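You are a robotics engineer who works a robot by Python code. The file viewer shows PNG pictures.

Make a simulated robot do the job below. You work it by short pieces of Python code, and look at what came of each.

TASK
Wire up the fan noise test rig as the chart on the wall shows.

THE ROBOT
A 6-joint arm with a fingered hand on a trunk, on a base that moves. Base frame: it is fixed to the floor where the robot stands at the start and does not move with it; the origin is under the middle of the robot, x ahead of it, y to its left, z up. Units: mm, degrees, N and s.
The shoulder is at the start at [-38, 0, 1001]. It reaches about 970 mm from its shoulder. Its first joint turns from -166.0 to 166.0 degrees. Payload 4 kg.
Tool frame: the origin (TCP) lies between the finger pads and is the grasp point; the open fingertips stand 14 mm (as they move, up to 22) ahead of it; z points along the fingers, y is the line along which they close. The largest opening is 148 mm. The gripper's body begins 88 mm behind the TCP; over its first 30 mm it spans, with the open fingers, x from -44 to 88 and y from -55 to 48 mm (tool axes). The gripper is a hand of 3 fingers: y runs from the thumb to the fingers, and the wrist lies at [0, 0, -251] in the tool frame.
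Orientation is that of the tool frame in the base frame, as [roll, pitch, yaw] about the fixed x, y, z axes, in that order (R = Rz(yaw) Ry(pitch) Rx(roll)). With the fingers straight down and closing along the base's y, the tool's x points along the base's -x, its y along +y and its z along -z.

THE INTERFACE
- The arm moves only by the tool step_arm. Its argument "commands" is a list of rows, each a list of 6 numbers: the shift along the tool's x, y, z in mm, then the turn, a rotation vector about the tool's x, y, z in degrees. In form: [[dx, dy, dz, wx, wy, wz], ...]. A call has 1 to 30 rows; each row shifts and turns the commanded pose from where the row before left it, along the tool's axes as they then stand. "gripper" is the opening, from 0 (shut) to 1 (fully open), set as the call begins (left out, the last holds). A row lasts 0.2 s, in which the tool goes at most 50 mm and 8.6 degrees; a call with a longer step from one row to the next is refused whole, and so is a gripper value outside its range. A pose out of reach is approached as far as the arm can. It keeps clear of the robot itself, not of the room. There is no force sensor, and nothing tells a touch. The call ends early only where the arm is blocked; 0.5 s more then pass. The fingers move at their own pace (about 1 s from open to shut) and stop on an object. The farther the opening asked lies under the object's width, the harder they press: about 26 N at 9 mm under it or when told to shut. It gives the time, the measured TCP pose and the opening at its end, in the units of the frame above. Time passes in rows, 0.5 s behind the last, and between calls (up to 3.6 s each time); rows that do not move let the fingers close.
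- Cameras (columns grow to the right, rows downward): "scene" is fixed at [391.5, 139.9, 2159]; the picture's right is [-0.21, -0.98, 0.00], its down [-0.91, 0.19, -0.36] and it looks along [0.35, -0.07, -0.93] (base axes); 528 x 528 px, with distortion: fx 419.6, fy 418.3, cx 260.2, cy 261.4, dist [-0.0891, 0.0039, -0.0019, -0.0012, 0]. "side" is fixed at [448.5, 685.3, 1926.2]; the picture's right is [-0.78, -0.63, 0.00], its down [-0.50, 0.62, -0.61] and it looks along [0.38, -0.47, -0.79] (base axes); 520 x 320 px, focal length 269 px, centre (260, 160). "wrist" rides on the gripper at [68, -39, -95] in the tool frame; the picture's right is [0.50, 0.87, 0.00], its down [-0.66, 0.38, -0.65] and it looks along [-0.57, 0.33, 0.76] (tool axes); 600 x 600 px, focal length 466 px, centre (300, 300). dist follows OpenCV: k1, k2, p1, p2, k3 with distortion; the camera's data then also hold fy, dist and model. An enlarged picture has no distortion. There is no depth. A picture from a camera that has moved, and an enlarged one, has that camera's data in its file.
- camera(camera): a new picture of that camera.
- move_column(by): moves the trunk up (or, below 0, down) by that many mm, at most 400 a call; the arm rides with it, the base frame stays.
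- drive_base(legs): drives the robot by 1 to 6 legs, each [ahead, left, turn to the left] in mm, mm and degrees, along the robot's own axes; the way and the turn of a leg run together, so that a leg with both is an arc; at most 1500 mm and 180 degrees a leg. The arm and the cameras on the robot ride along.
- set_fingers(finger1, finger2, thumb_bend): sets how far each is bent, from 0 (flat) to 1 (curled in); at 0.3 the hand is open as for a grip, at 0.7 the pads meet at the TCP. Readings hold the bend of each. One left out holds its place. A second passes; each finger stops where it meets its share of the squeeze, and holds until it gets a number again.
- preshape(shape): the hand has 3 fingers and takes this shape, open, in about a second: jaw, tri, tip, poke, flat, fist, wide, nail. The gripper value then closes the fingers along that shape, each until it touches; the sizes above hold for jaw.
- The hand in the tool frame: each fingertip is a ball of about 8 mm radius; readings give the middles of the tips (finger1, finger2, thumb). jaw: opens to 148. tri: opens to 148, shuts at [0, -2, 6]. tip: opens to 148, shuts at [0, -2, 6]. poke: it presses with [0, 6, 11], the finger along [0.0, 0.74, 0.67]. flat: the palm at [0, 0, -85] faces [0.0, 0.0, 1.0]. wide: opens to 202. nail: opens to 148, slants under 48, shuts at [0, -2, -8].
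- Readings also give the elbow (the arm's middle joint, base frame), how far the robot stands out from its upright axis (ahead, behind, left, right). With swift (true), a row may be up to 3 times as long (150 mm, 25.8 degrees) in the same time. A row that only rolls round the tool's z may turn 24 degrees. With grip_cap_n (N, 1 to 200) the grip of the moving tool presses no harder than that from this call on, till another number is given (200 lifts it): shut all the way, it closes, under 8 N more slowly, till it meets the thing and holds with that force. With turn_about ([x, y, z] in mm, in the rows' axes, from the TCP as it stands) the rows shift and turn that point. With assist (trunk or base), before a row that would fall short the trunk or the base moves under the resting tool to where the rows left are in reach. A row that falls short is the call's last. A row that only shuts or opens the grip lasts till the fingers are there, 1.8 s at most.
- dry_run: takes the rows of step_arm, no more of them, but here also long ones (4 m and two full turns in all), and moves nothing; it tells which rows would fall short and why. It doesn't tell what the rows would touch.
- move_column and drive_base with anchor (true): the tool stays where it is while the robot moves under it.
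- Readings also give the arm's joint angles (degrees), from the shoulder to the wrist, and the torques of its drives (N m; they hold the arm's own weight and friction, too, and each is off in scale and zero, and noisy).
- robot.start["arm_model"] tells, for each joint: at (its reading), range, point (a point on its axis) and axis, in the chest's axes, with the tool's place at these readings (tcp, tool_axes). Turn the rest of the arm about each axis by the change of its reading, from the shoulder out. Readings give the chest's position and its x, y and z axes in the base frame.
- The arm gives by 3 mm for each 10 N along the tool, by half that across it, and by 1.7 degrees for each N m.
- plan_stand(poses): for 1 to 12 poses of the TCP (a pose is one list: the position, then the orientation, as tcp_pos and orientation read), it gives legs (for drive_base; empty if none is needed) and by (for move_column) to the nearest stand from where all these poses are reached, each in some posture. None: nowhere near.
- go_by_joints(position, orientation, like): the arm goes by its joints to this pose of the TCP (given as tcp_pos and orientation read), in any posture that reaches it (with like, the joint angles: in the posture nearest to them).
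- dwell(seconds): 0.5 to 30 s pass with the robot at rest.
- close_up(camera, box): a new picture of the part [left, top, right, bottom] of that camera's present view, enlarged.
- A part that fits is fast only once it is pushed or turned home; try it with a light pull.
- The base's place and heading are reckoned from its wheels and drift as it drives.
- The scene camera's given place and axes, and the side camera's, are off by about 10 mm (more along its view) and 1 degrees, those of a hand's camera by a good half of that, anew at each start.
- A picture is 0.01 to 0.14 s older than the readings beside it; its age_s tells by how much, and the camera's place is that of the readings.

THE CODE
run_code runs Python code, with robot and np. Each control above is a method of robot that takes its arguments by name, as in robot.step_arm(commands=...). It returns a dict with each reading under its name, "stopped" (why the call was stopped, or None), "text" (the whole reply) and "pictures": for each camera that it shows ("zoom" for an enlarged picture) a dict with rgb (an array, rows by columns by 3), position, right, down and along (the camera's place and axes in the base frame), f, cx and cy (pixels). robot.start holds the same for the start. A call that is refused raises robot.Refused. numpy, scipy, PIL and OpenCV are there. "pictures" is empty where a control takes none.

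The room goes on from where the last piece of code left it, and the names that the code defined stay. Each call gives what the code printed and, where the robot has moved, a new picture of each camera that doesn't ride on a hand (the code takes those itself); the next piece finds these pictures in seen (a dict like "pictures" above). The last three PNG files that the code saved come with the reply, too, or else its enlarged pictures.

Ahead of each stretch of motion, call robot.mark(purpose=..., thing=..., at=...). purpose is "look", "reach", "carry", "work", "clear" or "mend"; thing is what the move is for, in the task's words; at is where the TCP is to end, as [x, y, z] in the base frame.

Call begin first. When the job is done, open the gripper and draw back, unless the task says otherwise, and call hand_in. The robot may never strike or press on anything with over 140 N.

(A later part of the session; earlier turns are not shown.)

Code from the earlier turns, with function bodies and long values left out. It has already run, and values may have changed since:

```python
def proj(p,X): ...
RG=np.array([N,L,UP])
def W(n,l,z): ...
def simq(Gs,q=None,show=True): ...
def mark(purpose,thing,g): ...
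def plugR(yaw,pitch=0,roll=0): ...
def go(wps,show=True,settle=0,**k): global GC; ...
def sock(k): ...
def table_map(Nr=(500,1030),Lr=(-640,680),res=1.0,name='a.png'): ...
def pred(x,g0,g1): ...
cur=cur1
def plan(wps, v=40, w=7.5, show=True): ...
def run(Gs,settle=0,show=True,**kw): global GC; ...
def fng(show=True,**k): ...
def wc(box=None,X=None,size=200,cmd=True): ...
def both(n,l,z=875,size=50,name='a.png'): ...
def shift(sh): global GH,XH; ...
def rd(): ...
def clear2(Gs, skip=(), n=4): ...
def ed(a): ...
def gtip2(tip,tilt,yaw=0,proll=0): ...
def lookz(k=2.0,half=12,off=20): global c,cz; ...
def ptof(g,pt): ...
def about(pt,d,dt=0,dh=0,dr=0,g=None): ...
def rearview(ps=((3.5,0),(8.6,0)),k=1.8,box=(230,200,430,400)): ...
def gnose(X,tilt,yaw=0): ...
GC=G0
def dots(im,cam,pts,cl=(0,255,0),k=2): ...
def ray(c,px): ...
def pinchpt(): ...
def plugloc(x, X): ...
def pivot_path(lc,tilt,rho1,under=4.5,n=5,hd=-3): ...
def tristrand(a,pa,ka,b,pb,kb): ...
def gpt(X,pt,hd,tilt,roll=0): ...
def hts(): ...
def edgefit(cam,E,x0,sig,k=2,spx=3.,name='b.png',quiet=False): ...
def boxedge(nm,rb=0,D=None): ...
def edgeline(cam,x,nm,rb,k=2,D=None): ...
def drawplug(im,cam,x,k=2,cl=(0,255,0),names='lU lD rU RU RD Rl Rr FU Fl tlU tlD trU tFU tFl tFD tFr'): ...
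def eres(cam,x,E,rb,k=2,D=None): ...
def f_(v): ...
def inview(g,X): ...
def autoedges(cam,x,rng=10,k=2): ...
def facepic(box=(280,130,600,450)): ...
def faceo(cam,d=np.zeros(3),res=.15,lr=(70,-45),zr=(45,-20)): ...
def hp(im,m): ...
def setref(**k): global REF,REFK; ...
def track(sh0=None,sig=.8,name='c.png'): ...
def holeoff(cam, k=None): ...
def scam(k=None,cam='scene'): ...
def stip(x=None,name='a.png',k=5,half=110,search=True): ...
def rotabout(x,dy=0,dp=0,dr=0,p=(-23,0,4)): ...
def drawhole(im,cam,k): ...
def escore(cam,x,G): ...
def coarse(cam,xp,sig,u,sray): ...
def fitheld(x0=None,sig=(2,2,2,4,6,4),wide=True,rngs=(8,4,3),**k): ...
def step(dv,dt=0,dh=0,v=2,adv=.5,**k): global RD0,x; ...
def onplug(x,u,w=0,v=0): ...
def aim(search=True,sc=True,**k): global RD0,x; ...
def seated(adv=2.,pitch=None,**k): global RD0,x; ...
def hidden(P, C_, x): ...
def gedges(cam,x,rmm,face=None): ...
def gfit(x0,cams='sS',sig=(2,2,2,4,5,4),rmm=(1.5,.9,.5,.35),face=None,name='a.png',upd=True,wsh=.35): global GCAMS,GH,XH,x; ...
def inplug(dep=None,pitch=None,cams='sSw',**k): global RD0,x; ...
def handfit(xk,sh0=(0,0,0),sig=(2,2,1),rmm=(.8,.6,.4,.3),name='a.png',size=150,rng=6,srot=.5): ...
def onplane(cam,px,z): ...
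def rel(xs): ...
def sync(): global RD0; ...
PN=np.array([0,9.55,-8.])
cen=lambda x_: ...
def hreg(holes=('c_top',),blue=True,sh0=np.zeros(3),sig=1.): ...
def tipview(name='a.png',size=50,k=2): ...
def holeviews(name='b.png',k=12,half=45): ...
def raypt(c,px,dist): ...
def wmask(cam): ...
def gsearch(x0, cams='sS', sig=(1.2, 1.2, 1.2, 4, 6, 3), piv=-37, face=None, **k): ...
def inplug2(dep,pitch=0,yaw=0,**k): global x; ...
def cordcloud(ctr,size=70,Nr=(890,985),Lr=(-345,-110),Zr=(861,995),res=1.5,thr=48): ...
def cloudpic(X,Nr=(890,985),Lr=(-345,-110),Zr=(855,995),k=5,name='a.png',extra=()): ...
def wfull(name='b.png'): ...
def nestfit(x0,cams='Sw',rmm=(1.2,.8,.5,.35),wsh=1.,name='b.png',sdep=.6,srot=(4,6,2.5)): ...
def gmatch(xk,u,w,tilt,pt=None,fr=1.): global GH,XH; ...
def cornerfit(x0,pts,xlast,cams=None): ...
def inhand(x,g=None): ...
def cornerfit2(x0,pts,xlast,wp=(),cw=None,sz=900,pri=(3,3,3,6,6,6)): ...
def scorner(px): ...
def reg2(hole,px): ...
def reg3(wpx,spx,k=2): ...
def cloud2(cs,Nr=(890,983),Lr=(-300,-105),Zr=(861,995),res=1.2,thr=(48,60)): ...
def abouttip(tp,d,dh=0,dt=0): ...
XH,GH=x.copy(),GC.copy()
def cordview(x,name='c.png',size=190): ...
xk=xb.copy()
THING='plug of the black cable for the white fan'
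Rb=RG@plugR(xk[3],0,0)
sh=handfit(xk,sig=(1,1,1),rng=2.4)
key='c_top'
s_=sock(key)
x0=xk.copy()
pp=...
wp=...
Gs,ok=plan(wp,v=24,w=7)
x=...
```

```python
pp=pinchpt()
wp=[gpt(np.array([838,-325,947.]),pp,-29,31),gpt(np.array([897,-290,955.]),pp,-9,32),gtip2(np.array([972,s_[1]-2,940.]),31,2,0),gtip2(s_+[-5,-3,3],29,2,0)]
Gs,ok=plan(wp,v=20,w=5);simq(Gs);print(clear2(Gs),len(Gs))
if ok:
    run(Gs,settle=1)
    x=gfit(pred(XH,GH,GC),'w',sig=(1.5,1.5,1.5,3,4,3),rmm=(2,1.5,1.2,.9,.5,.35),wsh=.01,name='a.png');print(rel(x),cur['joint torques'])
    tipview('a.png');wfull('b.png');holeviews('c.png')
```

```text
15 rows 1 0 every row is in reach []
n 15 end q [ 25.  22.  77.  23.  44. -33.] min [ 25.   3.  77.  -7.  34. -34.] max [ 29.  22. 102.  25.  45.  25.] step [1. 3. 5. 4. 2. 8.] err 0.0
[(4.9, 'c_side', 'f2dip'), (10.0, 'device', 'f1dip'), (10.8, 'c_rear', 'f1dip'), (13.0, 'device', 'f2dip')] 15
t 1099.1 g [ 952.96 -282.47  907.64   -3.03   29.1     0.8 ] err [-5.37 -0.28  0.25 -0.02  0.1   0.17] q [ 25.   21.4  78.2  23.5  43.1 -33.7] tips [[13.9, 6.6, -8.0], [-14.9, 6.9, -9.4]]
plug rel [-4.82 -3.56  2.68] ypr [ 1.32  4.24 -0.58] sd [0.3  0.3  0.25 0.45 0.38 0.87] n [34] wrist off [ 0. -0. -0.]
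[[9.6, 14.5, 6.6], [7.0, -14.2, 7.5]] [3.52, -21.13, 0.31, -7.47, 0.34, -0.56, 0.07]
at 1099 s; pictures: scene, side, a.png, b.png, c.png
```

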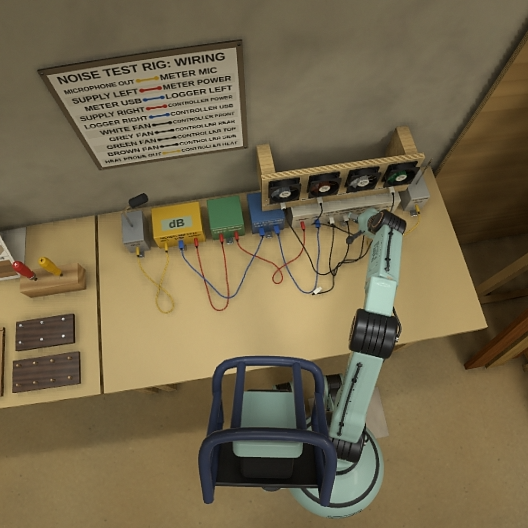

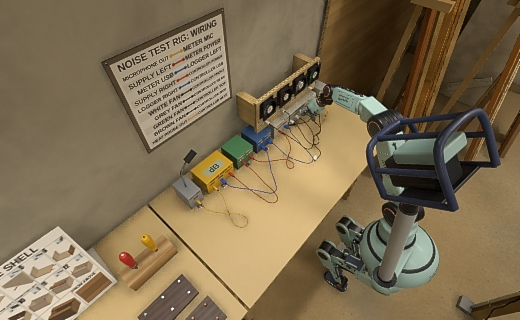

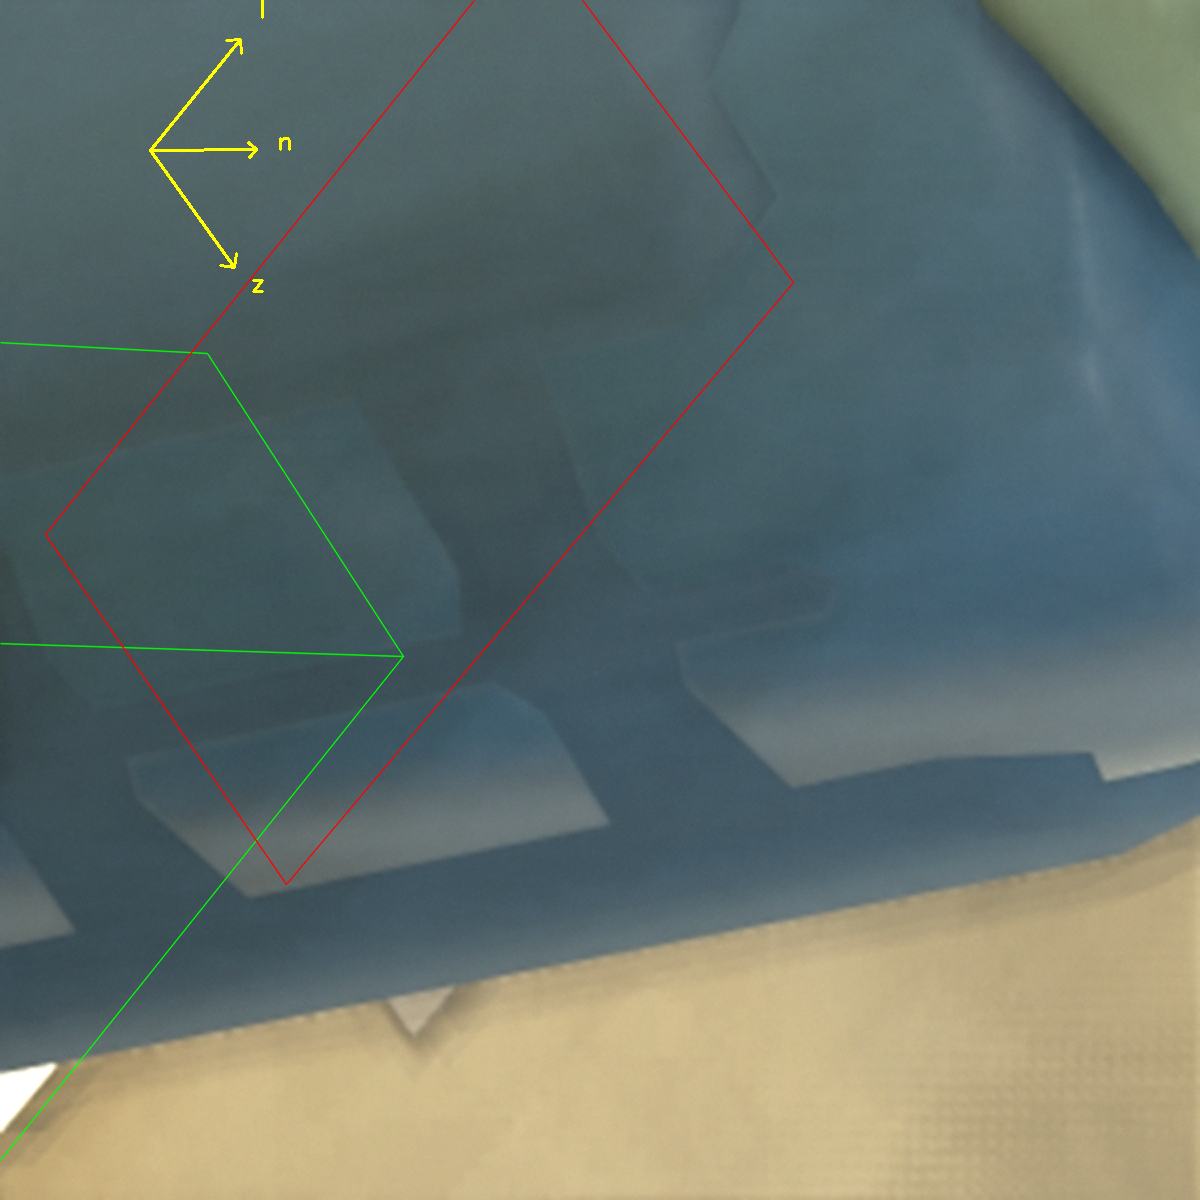

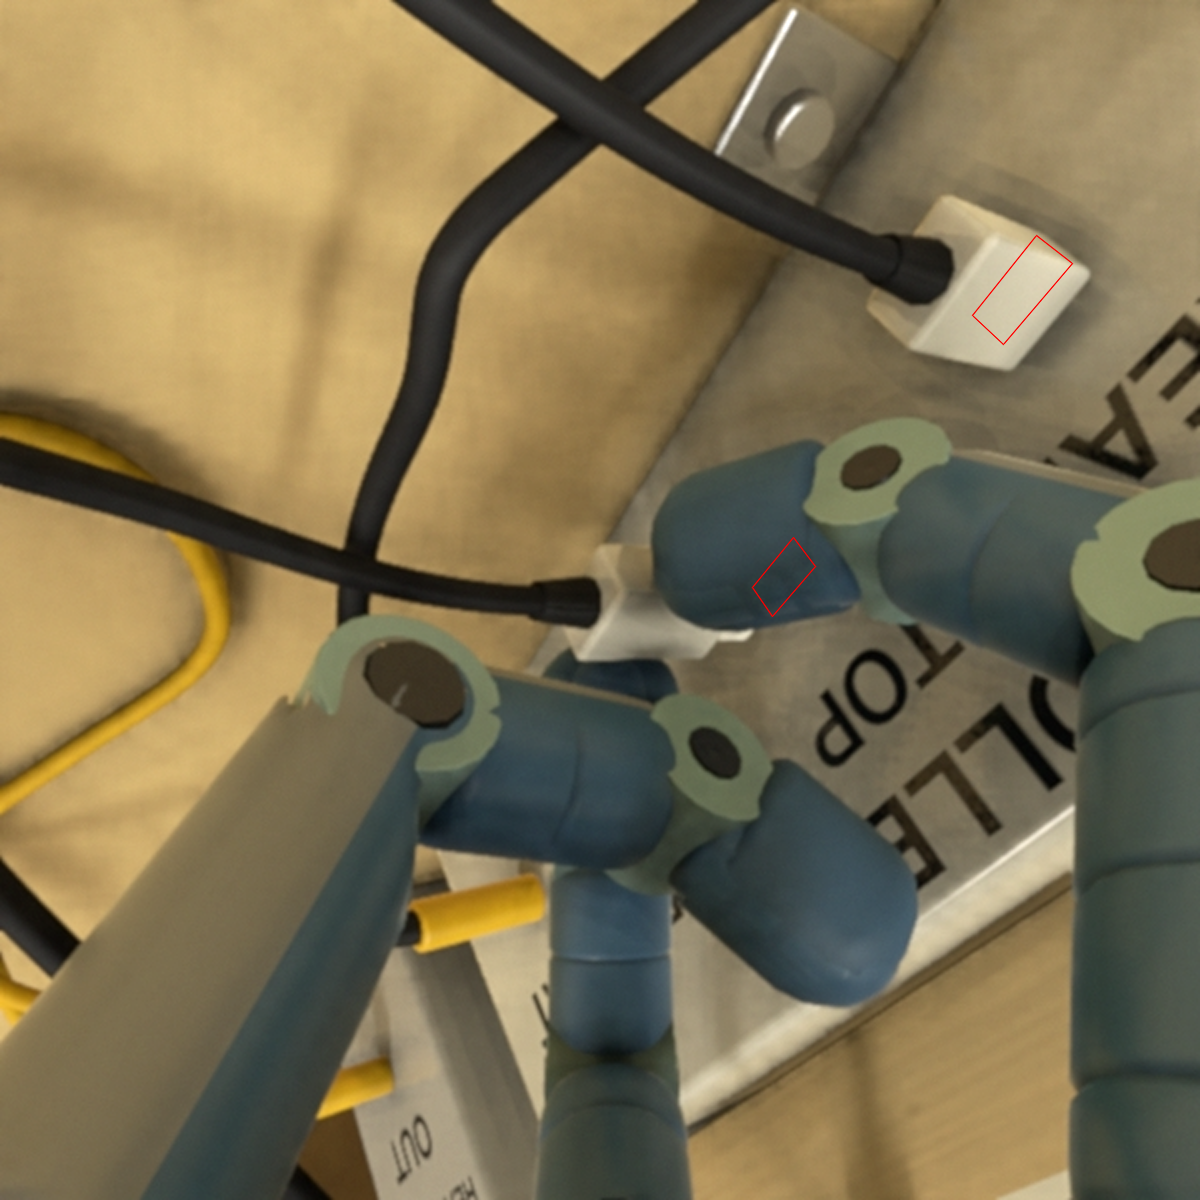

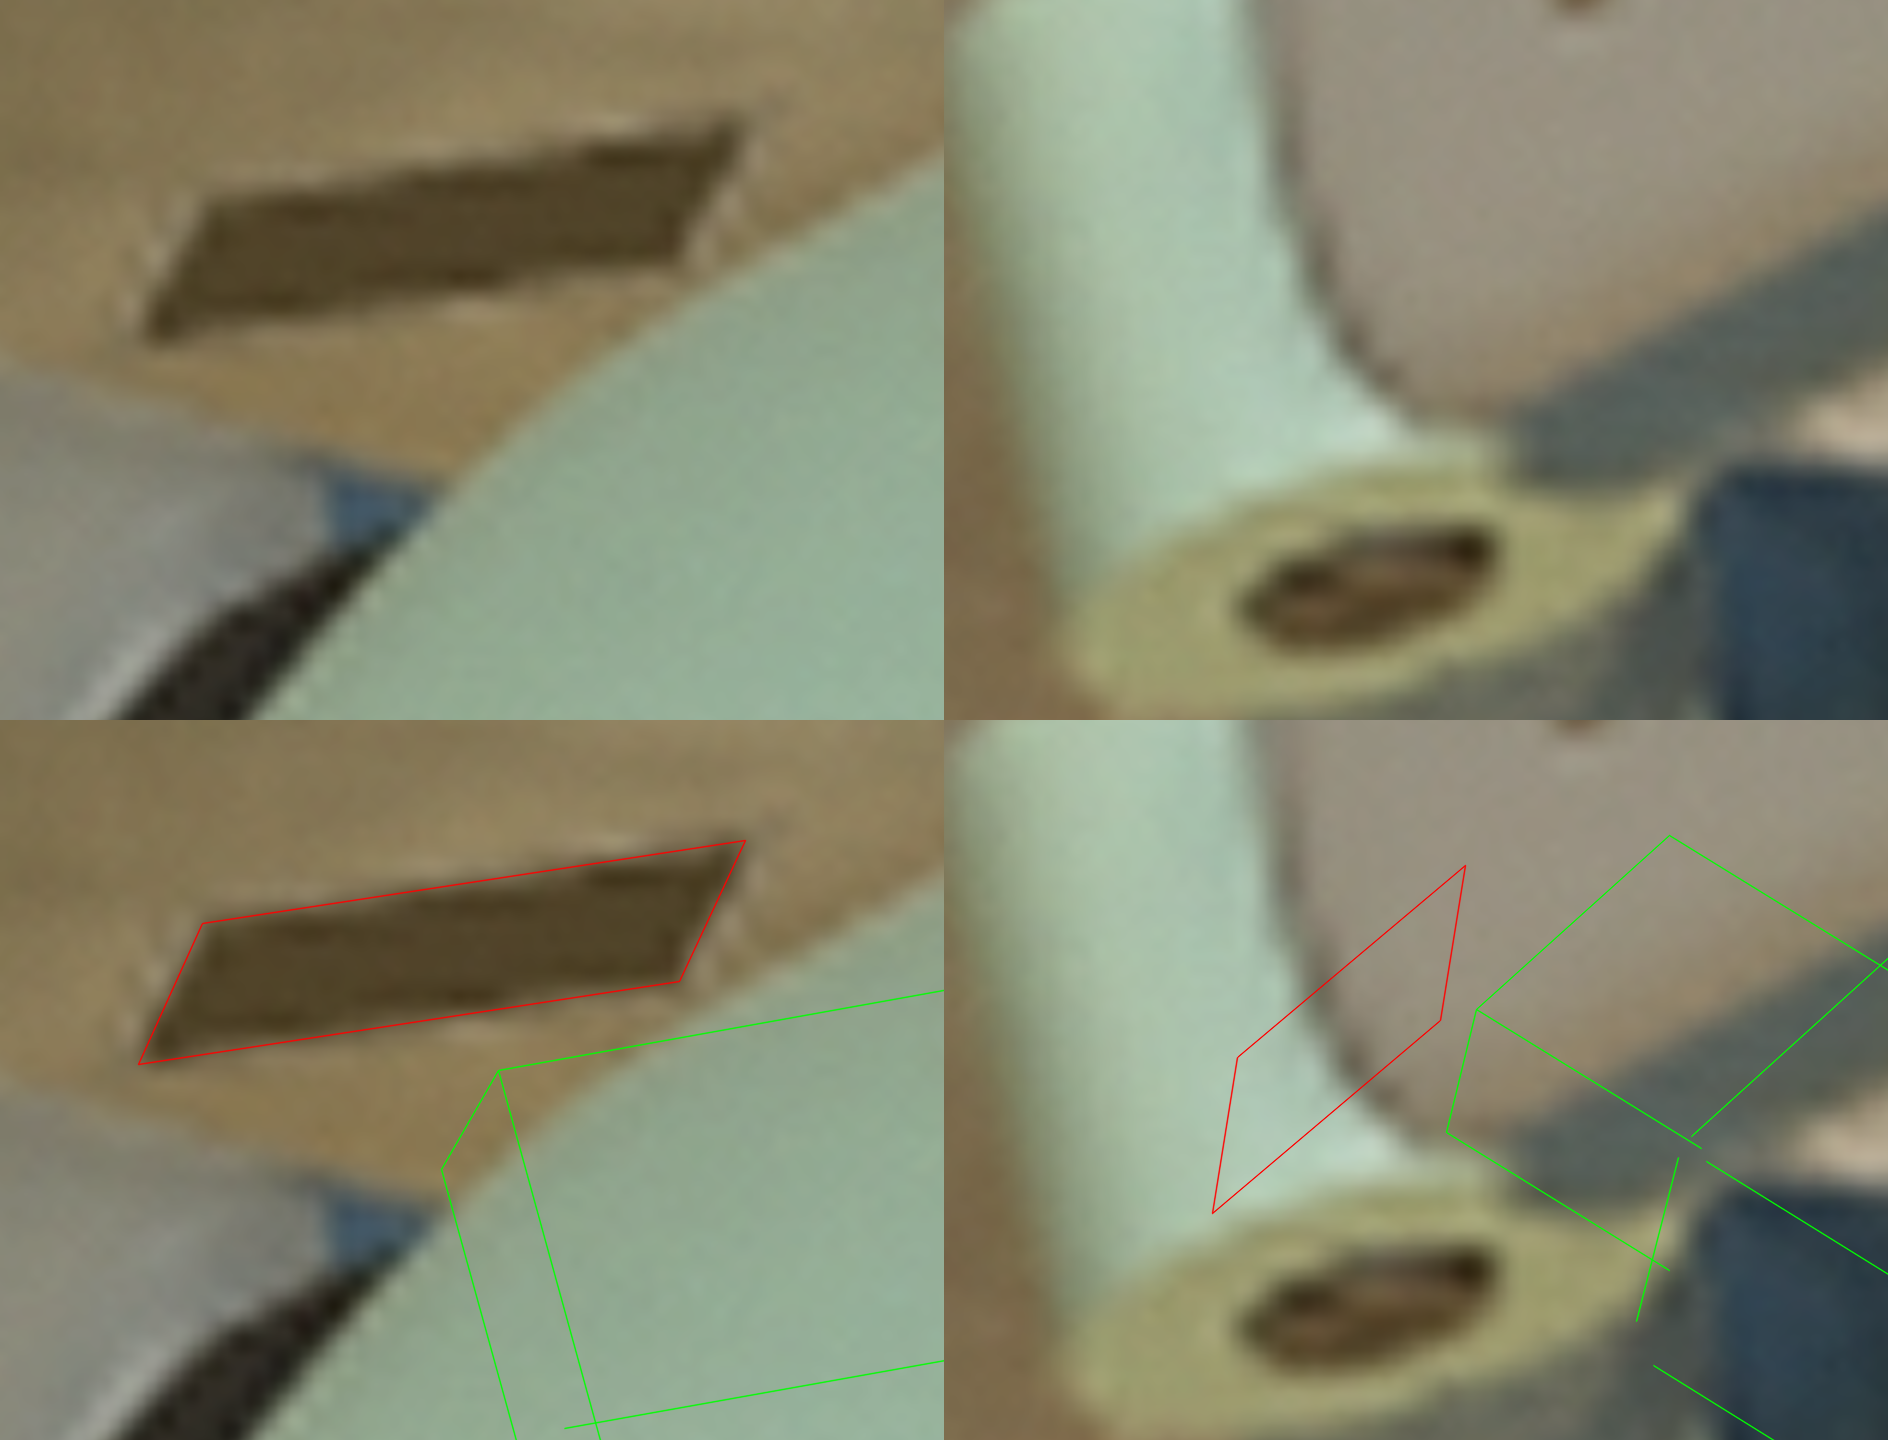

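```python
key='c_rear';s_=sock(key)
xr=gfit(np.r_[s_+[8.1,0,0],0,1,0],'sS',sig=(.5,.3,.3,2,3,1.5),rmm=(1,.8,.5,.35),face=s_[0],upd=False,name='a.png')
key='c_top';s_=sock(key)
sh2=handfit(xr,sh0=(-3,1.8,0),sig=(1.5,1.5,1.5),rng=3,name='b.png',size=190,srot=1.)
def reg4(wpx,sh2,Xr,prior,sp=1.5,k=2):
    c=wc(X=W(*(s_+[0,-3,1.5])),size=50);X=s_+[0,-5.5,3];p0=proj(c,W(*X));Jw=np.array([proj(c,W(*(X+d)))-p0 for d in np.eye(3)]).T;sc=np.linalg.norm(Jw[:,1]);dw=((np.array(wpx)-(k-1)/2)/k-p0)/sc
    u=Xr-RG@c['position']-sh2;u/=np.linalg.norm(u);Pp=np.eye(3)-np.outer(u,u)
    A_=np.vstack([-Jw/sc/.1,Pp/.3,np.eye(3)/sp]);b_=np.r_[dw/.1,Pp@sh2/.3,np.array(prior)/sp];o=np.linalg.lstsq(A_,b_,rcond=None)[0];print('reg4',o,(A_@o-b_).round(1),'tip',pred(XH,GH,GC)[:3]+o-s_);return o
sh=reg4((416,970),sh2,onplug(xr,8),(-2.5,2.4,.1))
t=table_map((640,1030),(-420,60),.4,'c.png')
```

```text
plug rel [ 8.23 -0.08  0.01] ypr [ 0.29 -0.7  -2.21] sd [0.05 0.1  0.16 0.25 0.42 0.43] n [65, 66] wrist off 
hand shift [-4.9   1.64  0.7 ] rot [0.11 0.86 1.14] ray [ 0.84 -0.16 -0.53] n 43
reg4 [-3.2   1.31 -0.42] [-0.  -0.  -0.   0.1 -0.  -0.5 -0.7 -0.3] tip [-8.02 -2.25  2.26]
at 1099 s; pictures: a.png, b.png, c.png
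```

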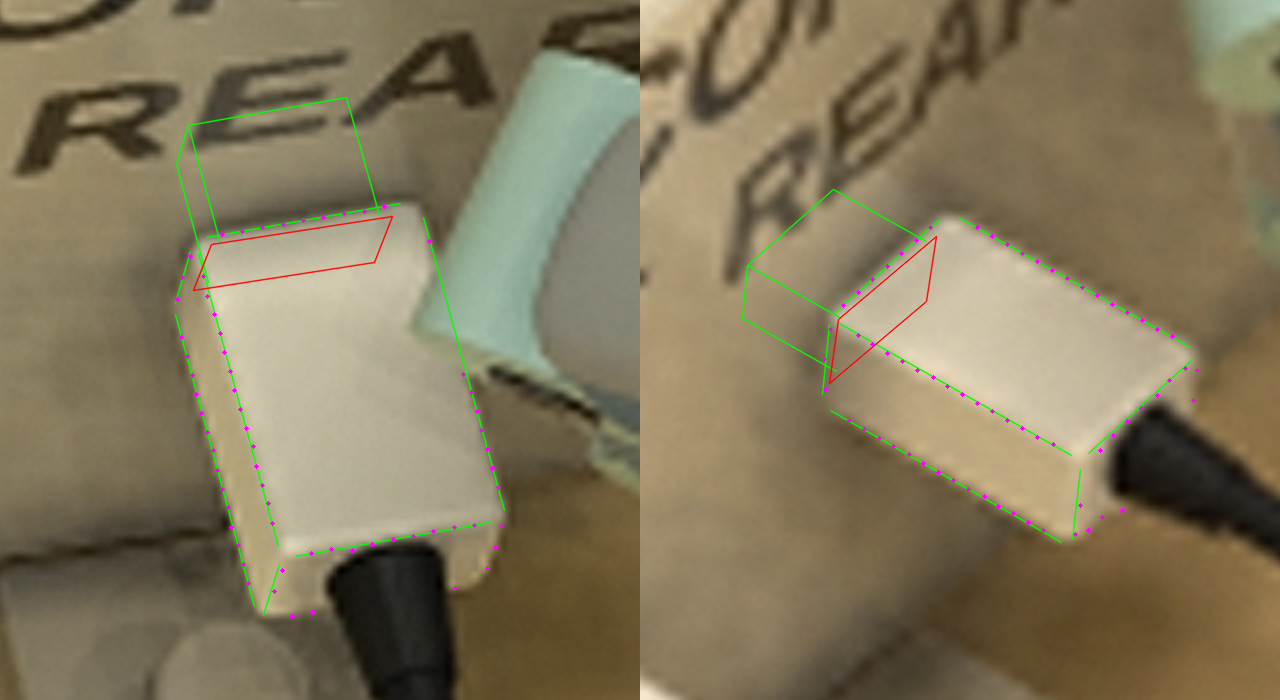

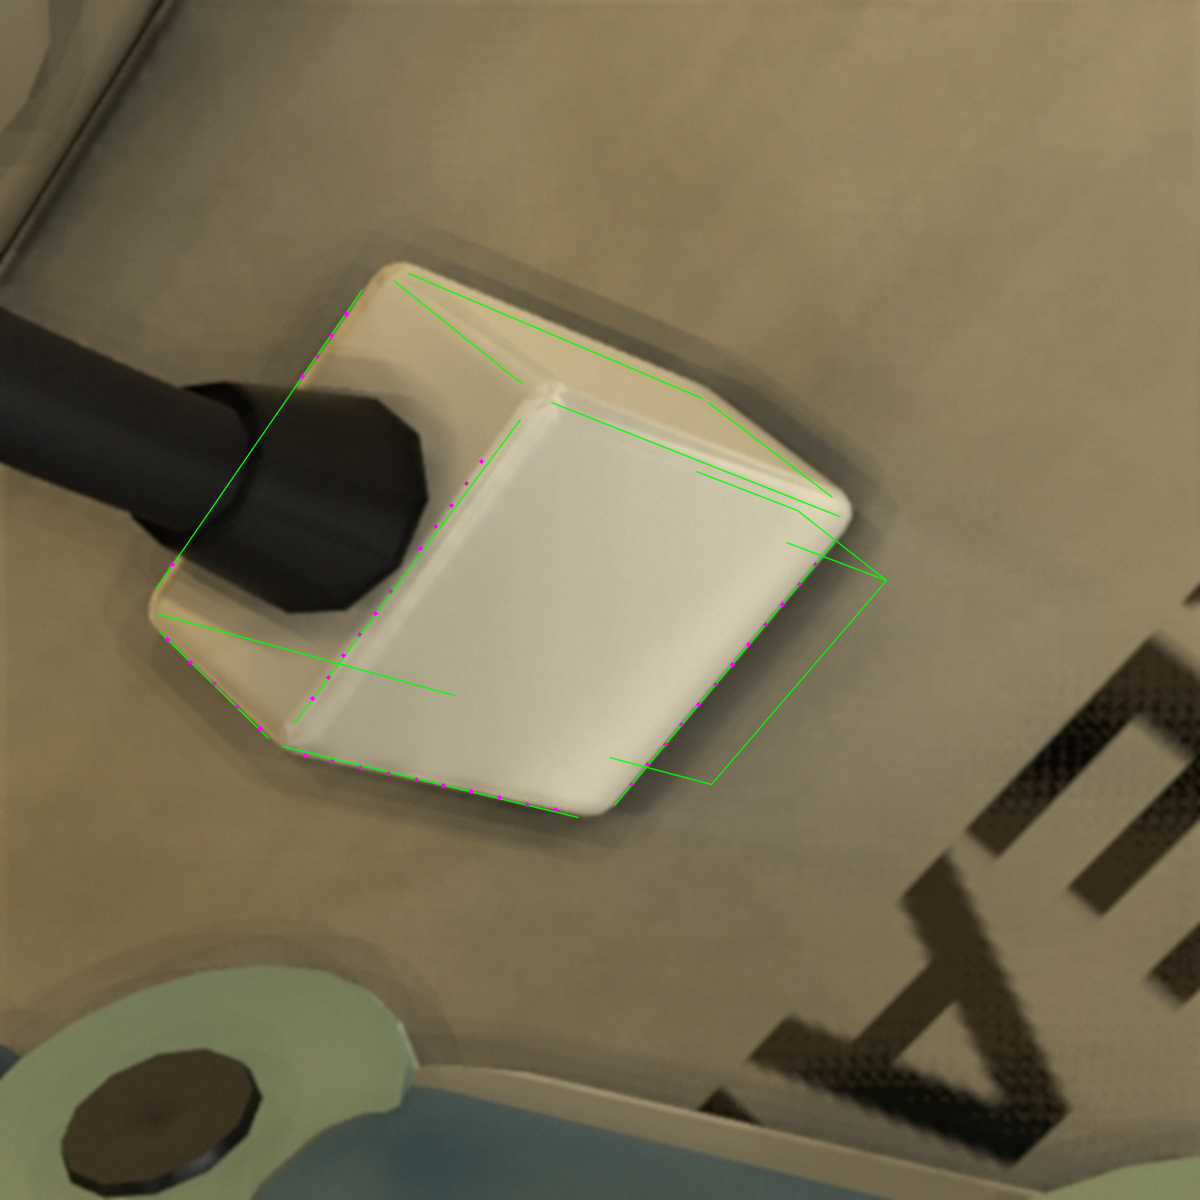

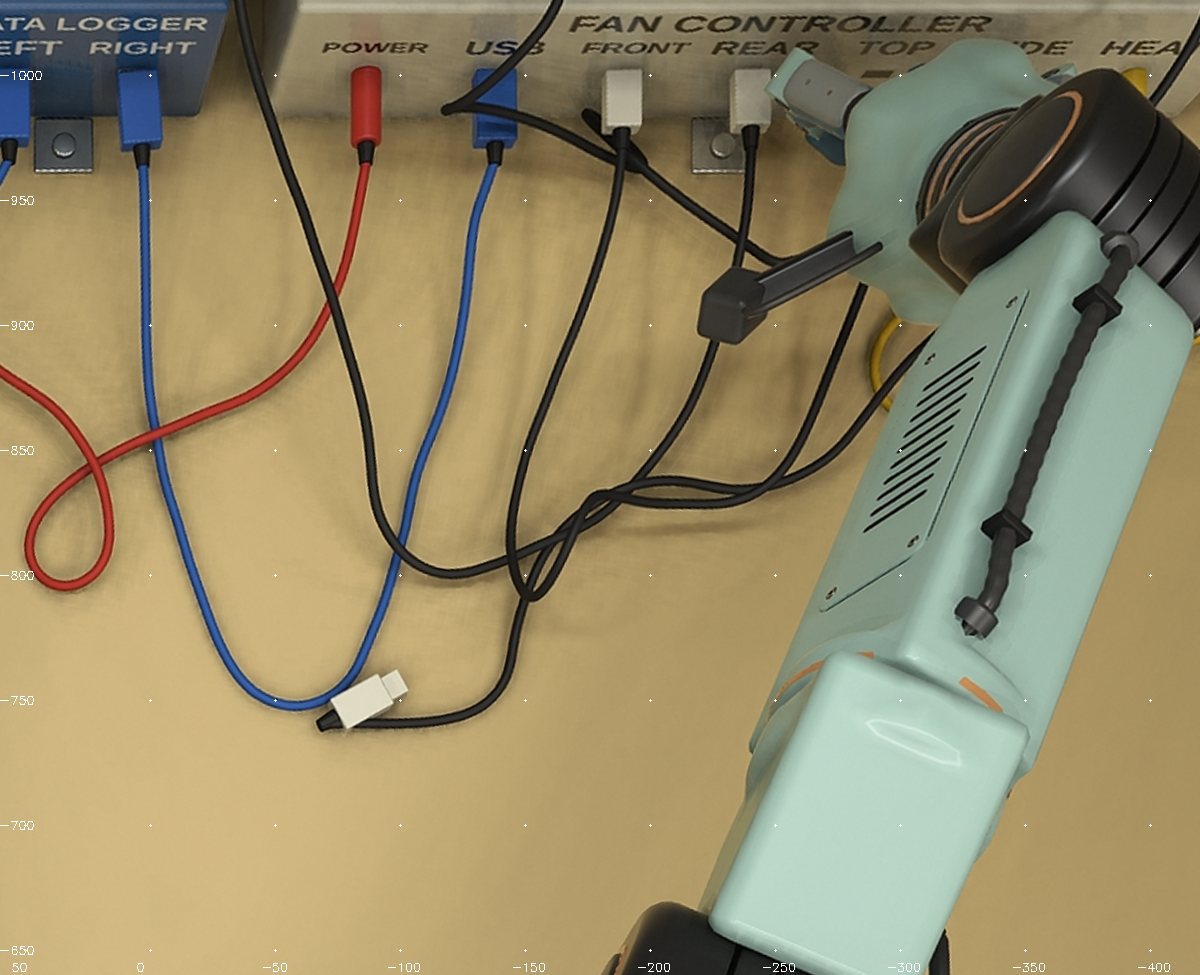

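```python
shift(sh);RD0=rd()
g=gtip2(s_+[-1.3,0,.4],27.5,1.5,0);print(g,pred(XH,GH,g)[3:],clear2([g])[:3])
go([g],cmd=True,v=4,w=2,settle=1)
x=gfit(pred(XH,GH,GC),'w',sig=(1,1,1,2,3,2),name='c.png')
sh2=handfit(xr,sh0=(0,0,0),sig=(1.5,1.5,1.5),rng=2,name='b.png',size=190,srot=1.);print(rd()-RD0)
tipview()
```

```text
[ 961.99 -278.77  905.66   -2.82   27.5     1.1 ] [ 1.5   2.78 -0.  ] [(5.1, 'c_side', 'f2dip'), (6.2, 'device', 'f1dip'), (7.2, 'c_rear', 'f1dip')]
t 1099.9 g [ 961.12 -279.36  904.95   -2.53   27.4     0.9 ] err [-0.87 -0.59 -0.7   0.28 -0.1  -0.2 ] q [ 24.4  23.1  74.8  21.5  46.  -31.6] tips [[13.9, 6.6, -8.0], [-14.9, 6.9, -9.4]]
plug rel [-1.65  0.3   0.57] ypr [1.09 2.03 0.96] sd [0.4  0.41 0.39 0.3  0.28 0.64] n [34] wrist off [-0.04  0.05  0.04]
hand shift [ 0.09  0.3  -1.18] rot [0.01 0.41 1.31] ray [ 0.82 -0.18 -0.55] n 50
[ 1.3   1.   -1.37]
at 1100 s; pictures: scene, side, c.png, b.png, a.png
```

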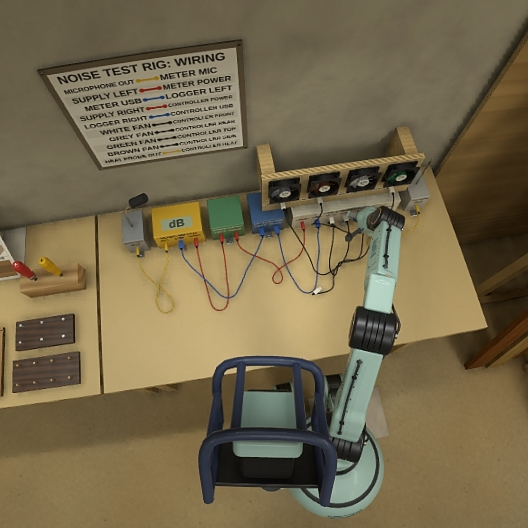

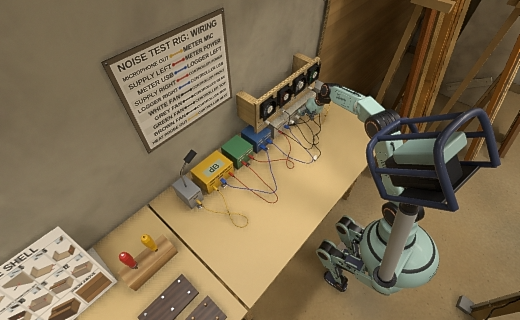

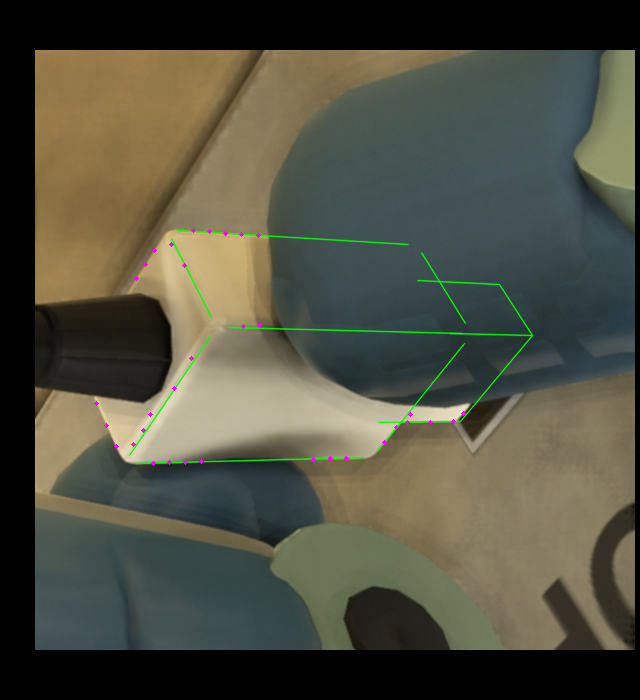

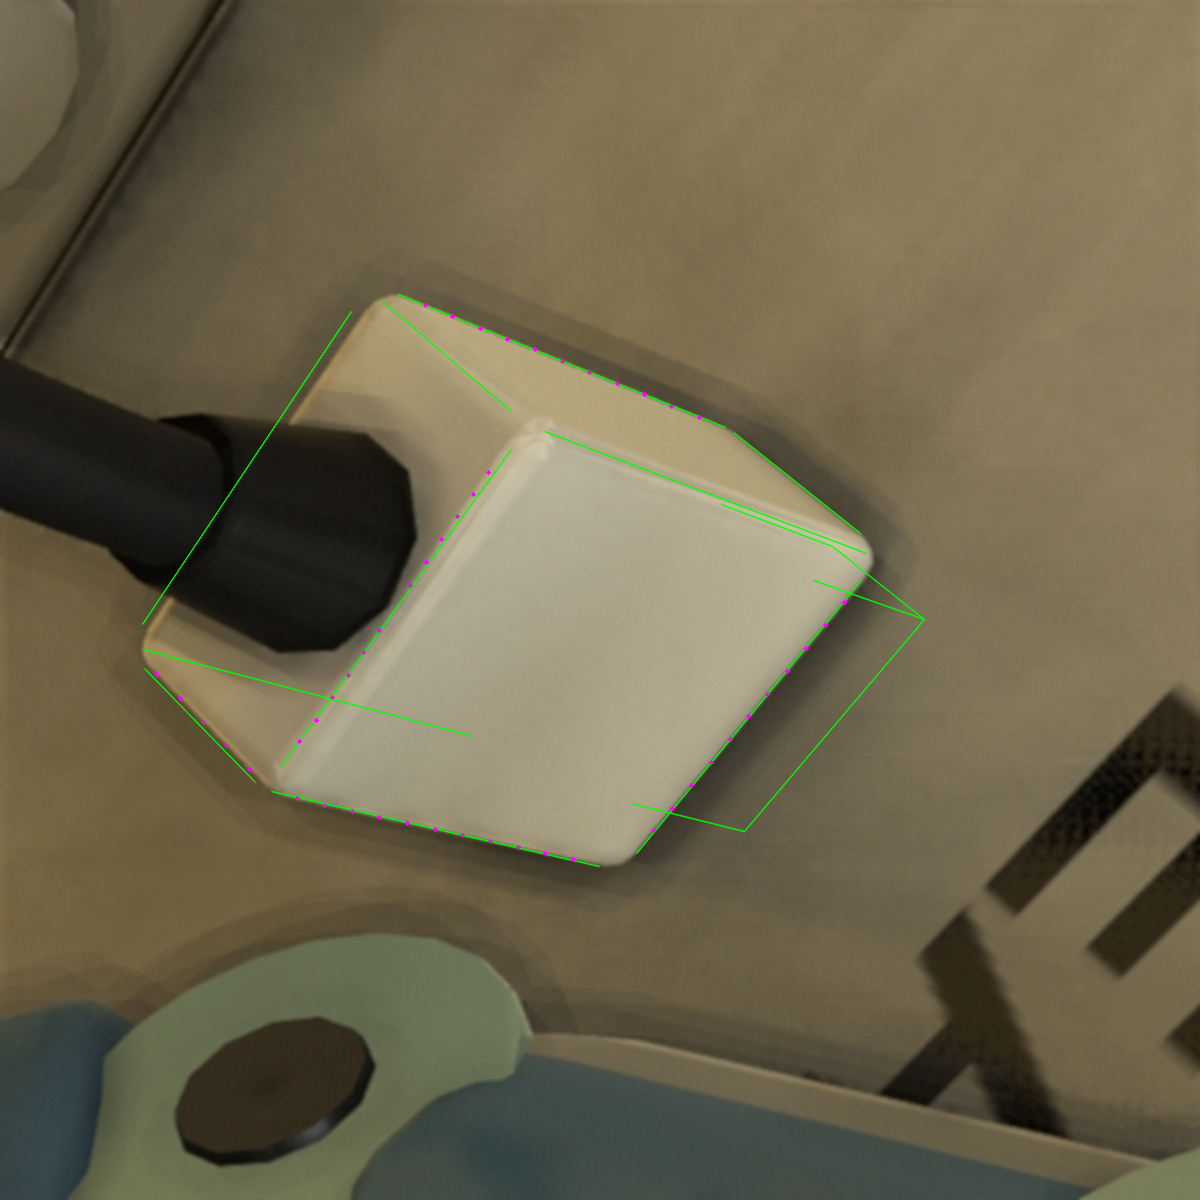

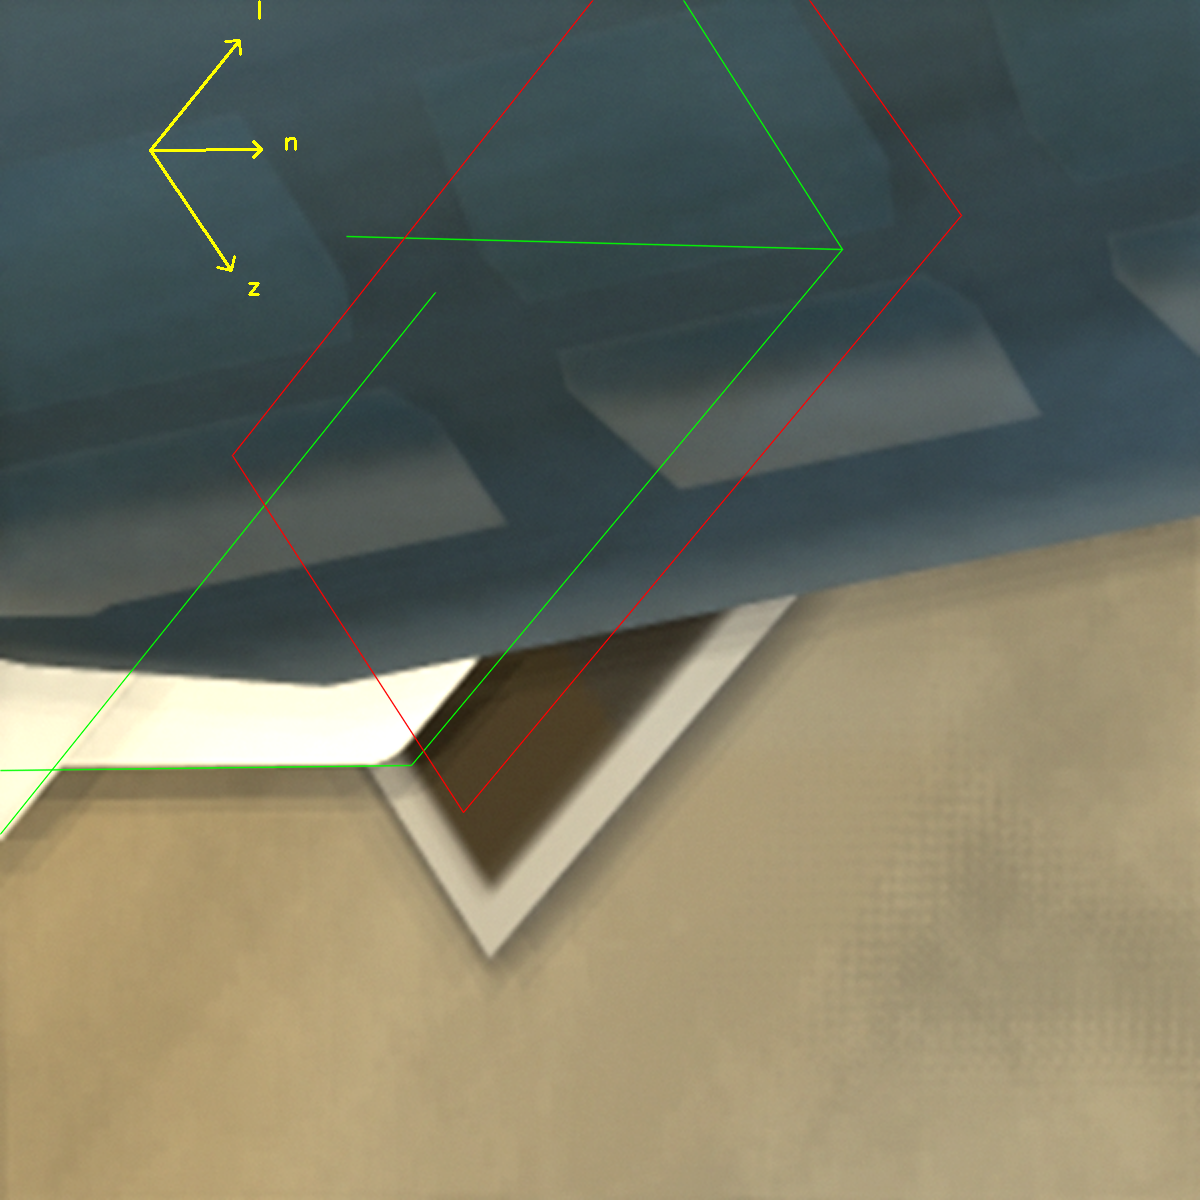

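```python
sh=reg4((492,890),sh2,onplug(xr,8),(0,0.3,-.5),sp=1.)
both(*(s_+[-10,10,0]),16,'b.png')
```

```text
reg4 [-0.15  0.39 -0.94] [ 0.  -0.   0.1  0.1  0.1 -0.2  0.1 -0.4] tip [-1.8   0.68 -0.37]
at 1100 s; pictures: b.png
```

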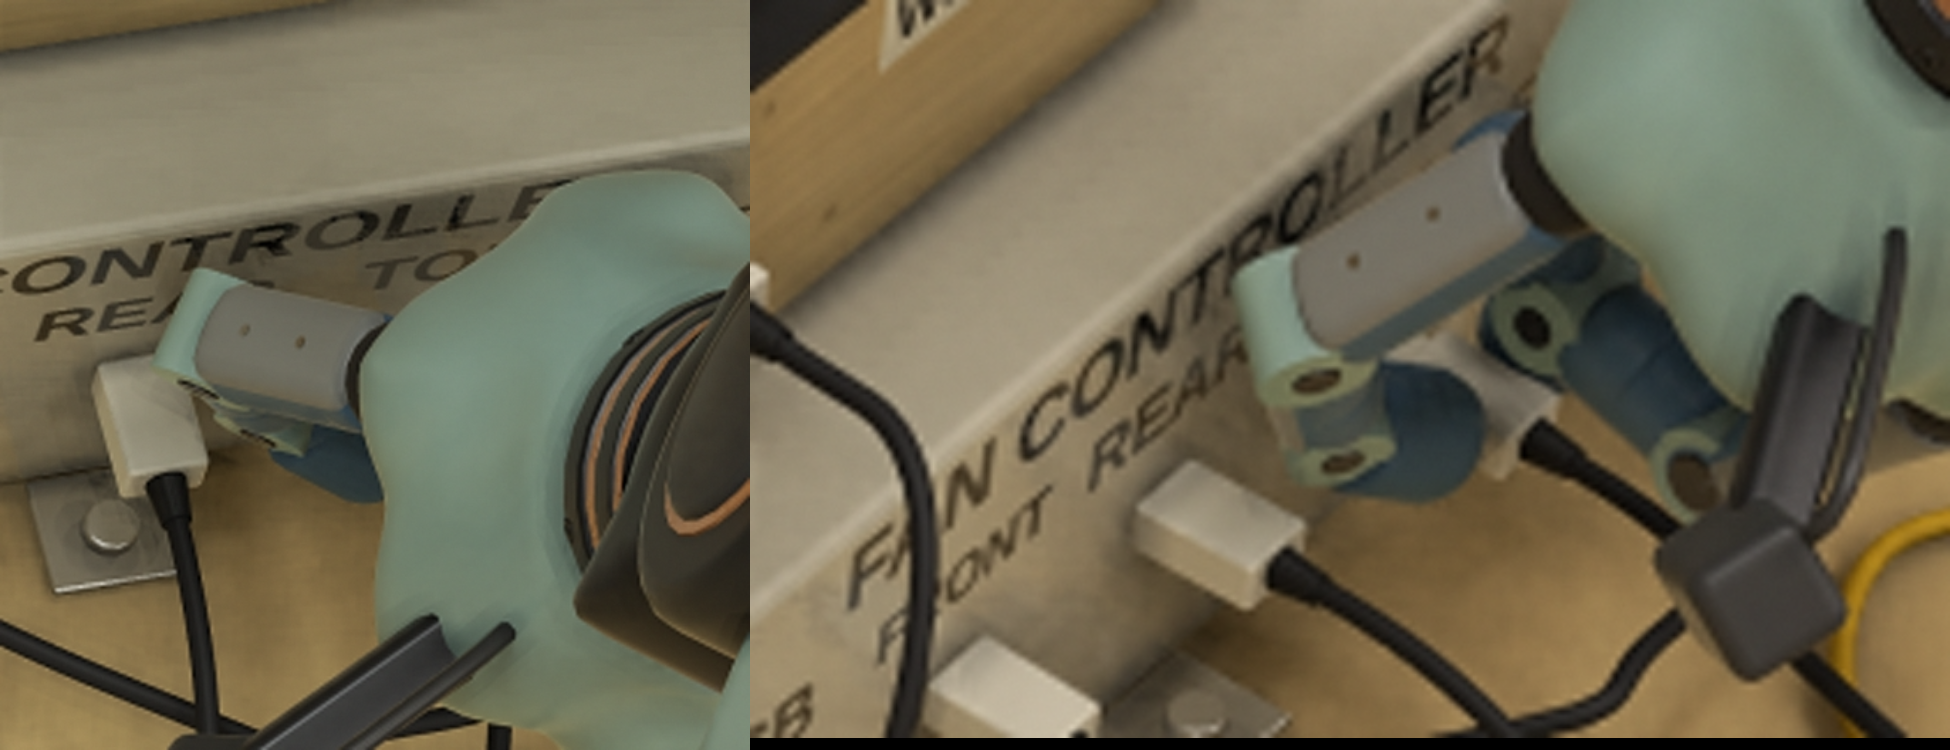

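```python
shift(sh);G0=GC.copy();c0=np.array([0,-.55,.5,0,0,0])
run([G0+c0+[.5,0,0,0,0,0],G0+c0+[1.5,0,0,0,0,0],G0+c0+[2.8,0,0,0,0,0],G0+c0+[4.1,0,-.1,0,0,0],G0+c0+[5.3,0,-.2,0,0,0],G0+c0+[6.4,0,-.3,0,0,0]],settle=1)
xp=pred(XH,GH,GC);xp[0]-=1.8
x=gfit(xp,'w',sig=(1,1,1,2,3,2),name='c.png',upd=False);print(rel(x))
tipview();print(pred(XH,GH,GC)[:3]-s_,cur['joint torques'])
```

```text
t 1101.6 g [ 965.25 -280.24  907.06   -2.53   27.5     0.9 ] err [-2.98 -1.31  2.14  0.28  0.   -0.2 ] q [ 24.2  24.   73.   21.1  46.8 -31. ] tips [[13.9, 6.6, -8.0], [-14.9, 6.9, -9.4]]
plug rel [ 2.55 -0.   -1.6 ] ypr [1.3  2.09 2.93] sd [0.47 0.72 0.71 1.38 1.22 0.76] n [21] wrist off [-0.03 -0.02 -0.11]
[[11.9, 14.6, 6.8], [9.4, -14.0, 9.2]]
[ 4.6   0.13 -0.17] [2.97, -20.88, 0.62, -7.99, 0.24, -0.6, 0.13]
at 1102 s; pictures: scene, side, c.png, a.png
```

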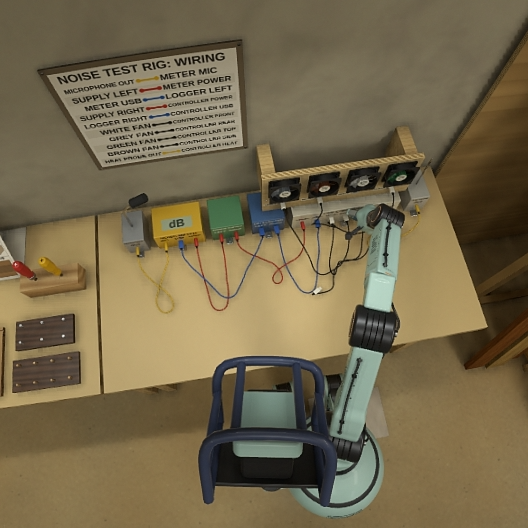

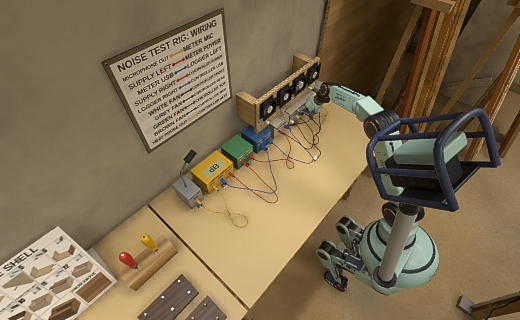

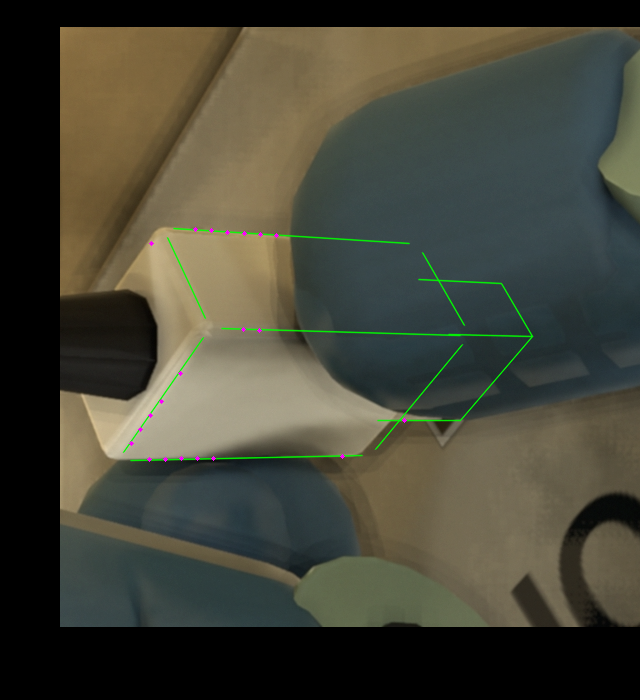

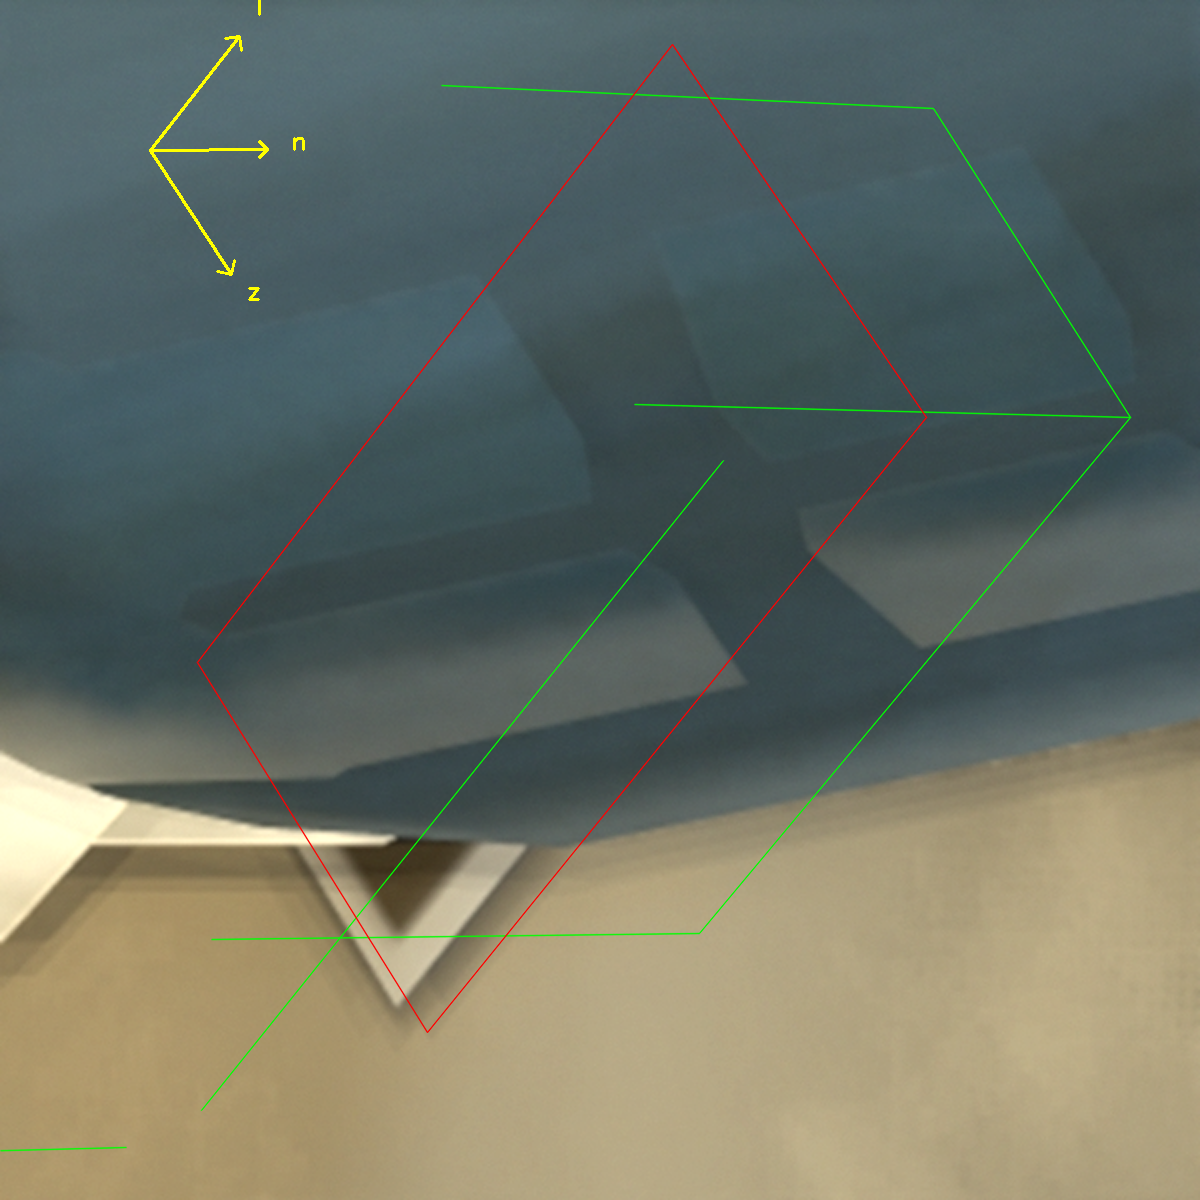

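```python
x=gfit(x+[-.6,0,0,0,0,0],'w',sig=(1,1,1,2,3,2),name='c.png',upd=False);print(rel(x))
d=s_+[.9,0,-.1]-x[:3];XH,GH=x.copy(),GC.copy();shift(d);RD0=rd();pp=pinchpt()
Gs=np.array([about(pp,np.array(d_,float),dt=t_,dh=h_) for d_,t_,h_ in (((0,0,0),0,0),((-.8,0,1.5),0,0),((-5,0,12),1,0),((-14,0,26),7,1),((-22,0,32),13,2),((-24,0,33),15.5,2))])
mark('clear',THING,Gs[-1]);print(clear2(Gs[2:]))
run(Gs,gripper=.16,grip_cap_n=18,settle=1)
fng(a=.63,b=.63,t=1)
wfull('c.png')
xk,sh=nestfit(np.r_[s_+[.9,0,0],0,2,2],rmm=(1.8,1.2,.8,.5,.35));both(*(s_+[-25,10,-10]),40,'a.png')
```

```text
plug rel [ 1.6  -0.11 -1.52] ypr [0.56 2.1  4.19] sd [0.4  0.41 0.38 0.33 0.29 0.55] n [34] wrist off [-0.04  0.01  0.01]
[[12.6, 14.6, 6.4], [10.6, -14.0, 9.4]]
[(5.8, 'device', 'f1dip'), (8.6, 'device', 'f2dip'), (9.4, 'device', 'thtip'), (15.9, 'c_side', 'f2dip')]
t 1104.1 g [ 941.5  -280.18  939.36   -0.83   43.      1.2 ] err [-2.06 -1.4  -0.25 -0.02  0.    0.1 ] q [ 28.2  14.   91.6  49.6  31.5 -60.5] tips [[16.8, 10.7, -8.8], [-17.8, 10.2, -8.0]]
t 1105.4 bend [0.7, 0.7, 0.94] [[11.3, 7.7, -0.2], [-11.0, 7.1, -0.6], [-0.5, 17.4, -29.1]] w 17.1
nest [ 0.97  0.   -0.  ] [-3.11  4.51  4.08] hand shift [ 0.03  0.14 -0.07]
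at 1105 s; pictures: scene, side, c.png, b.png, a.png
```

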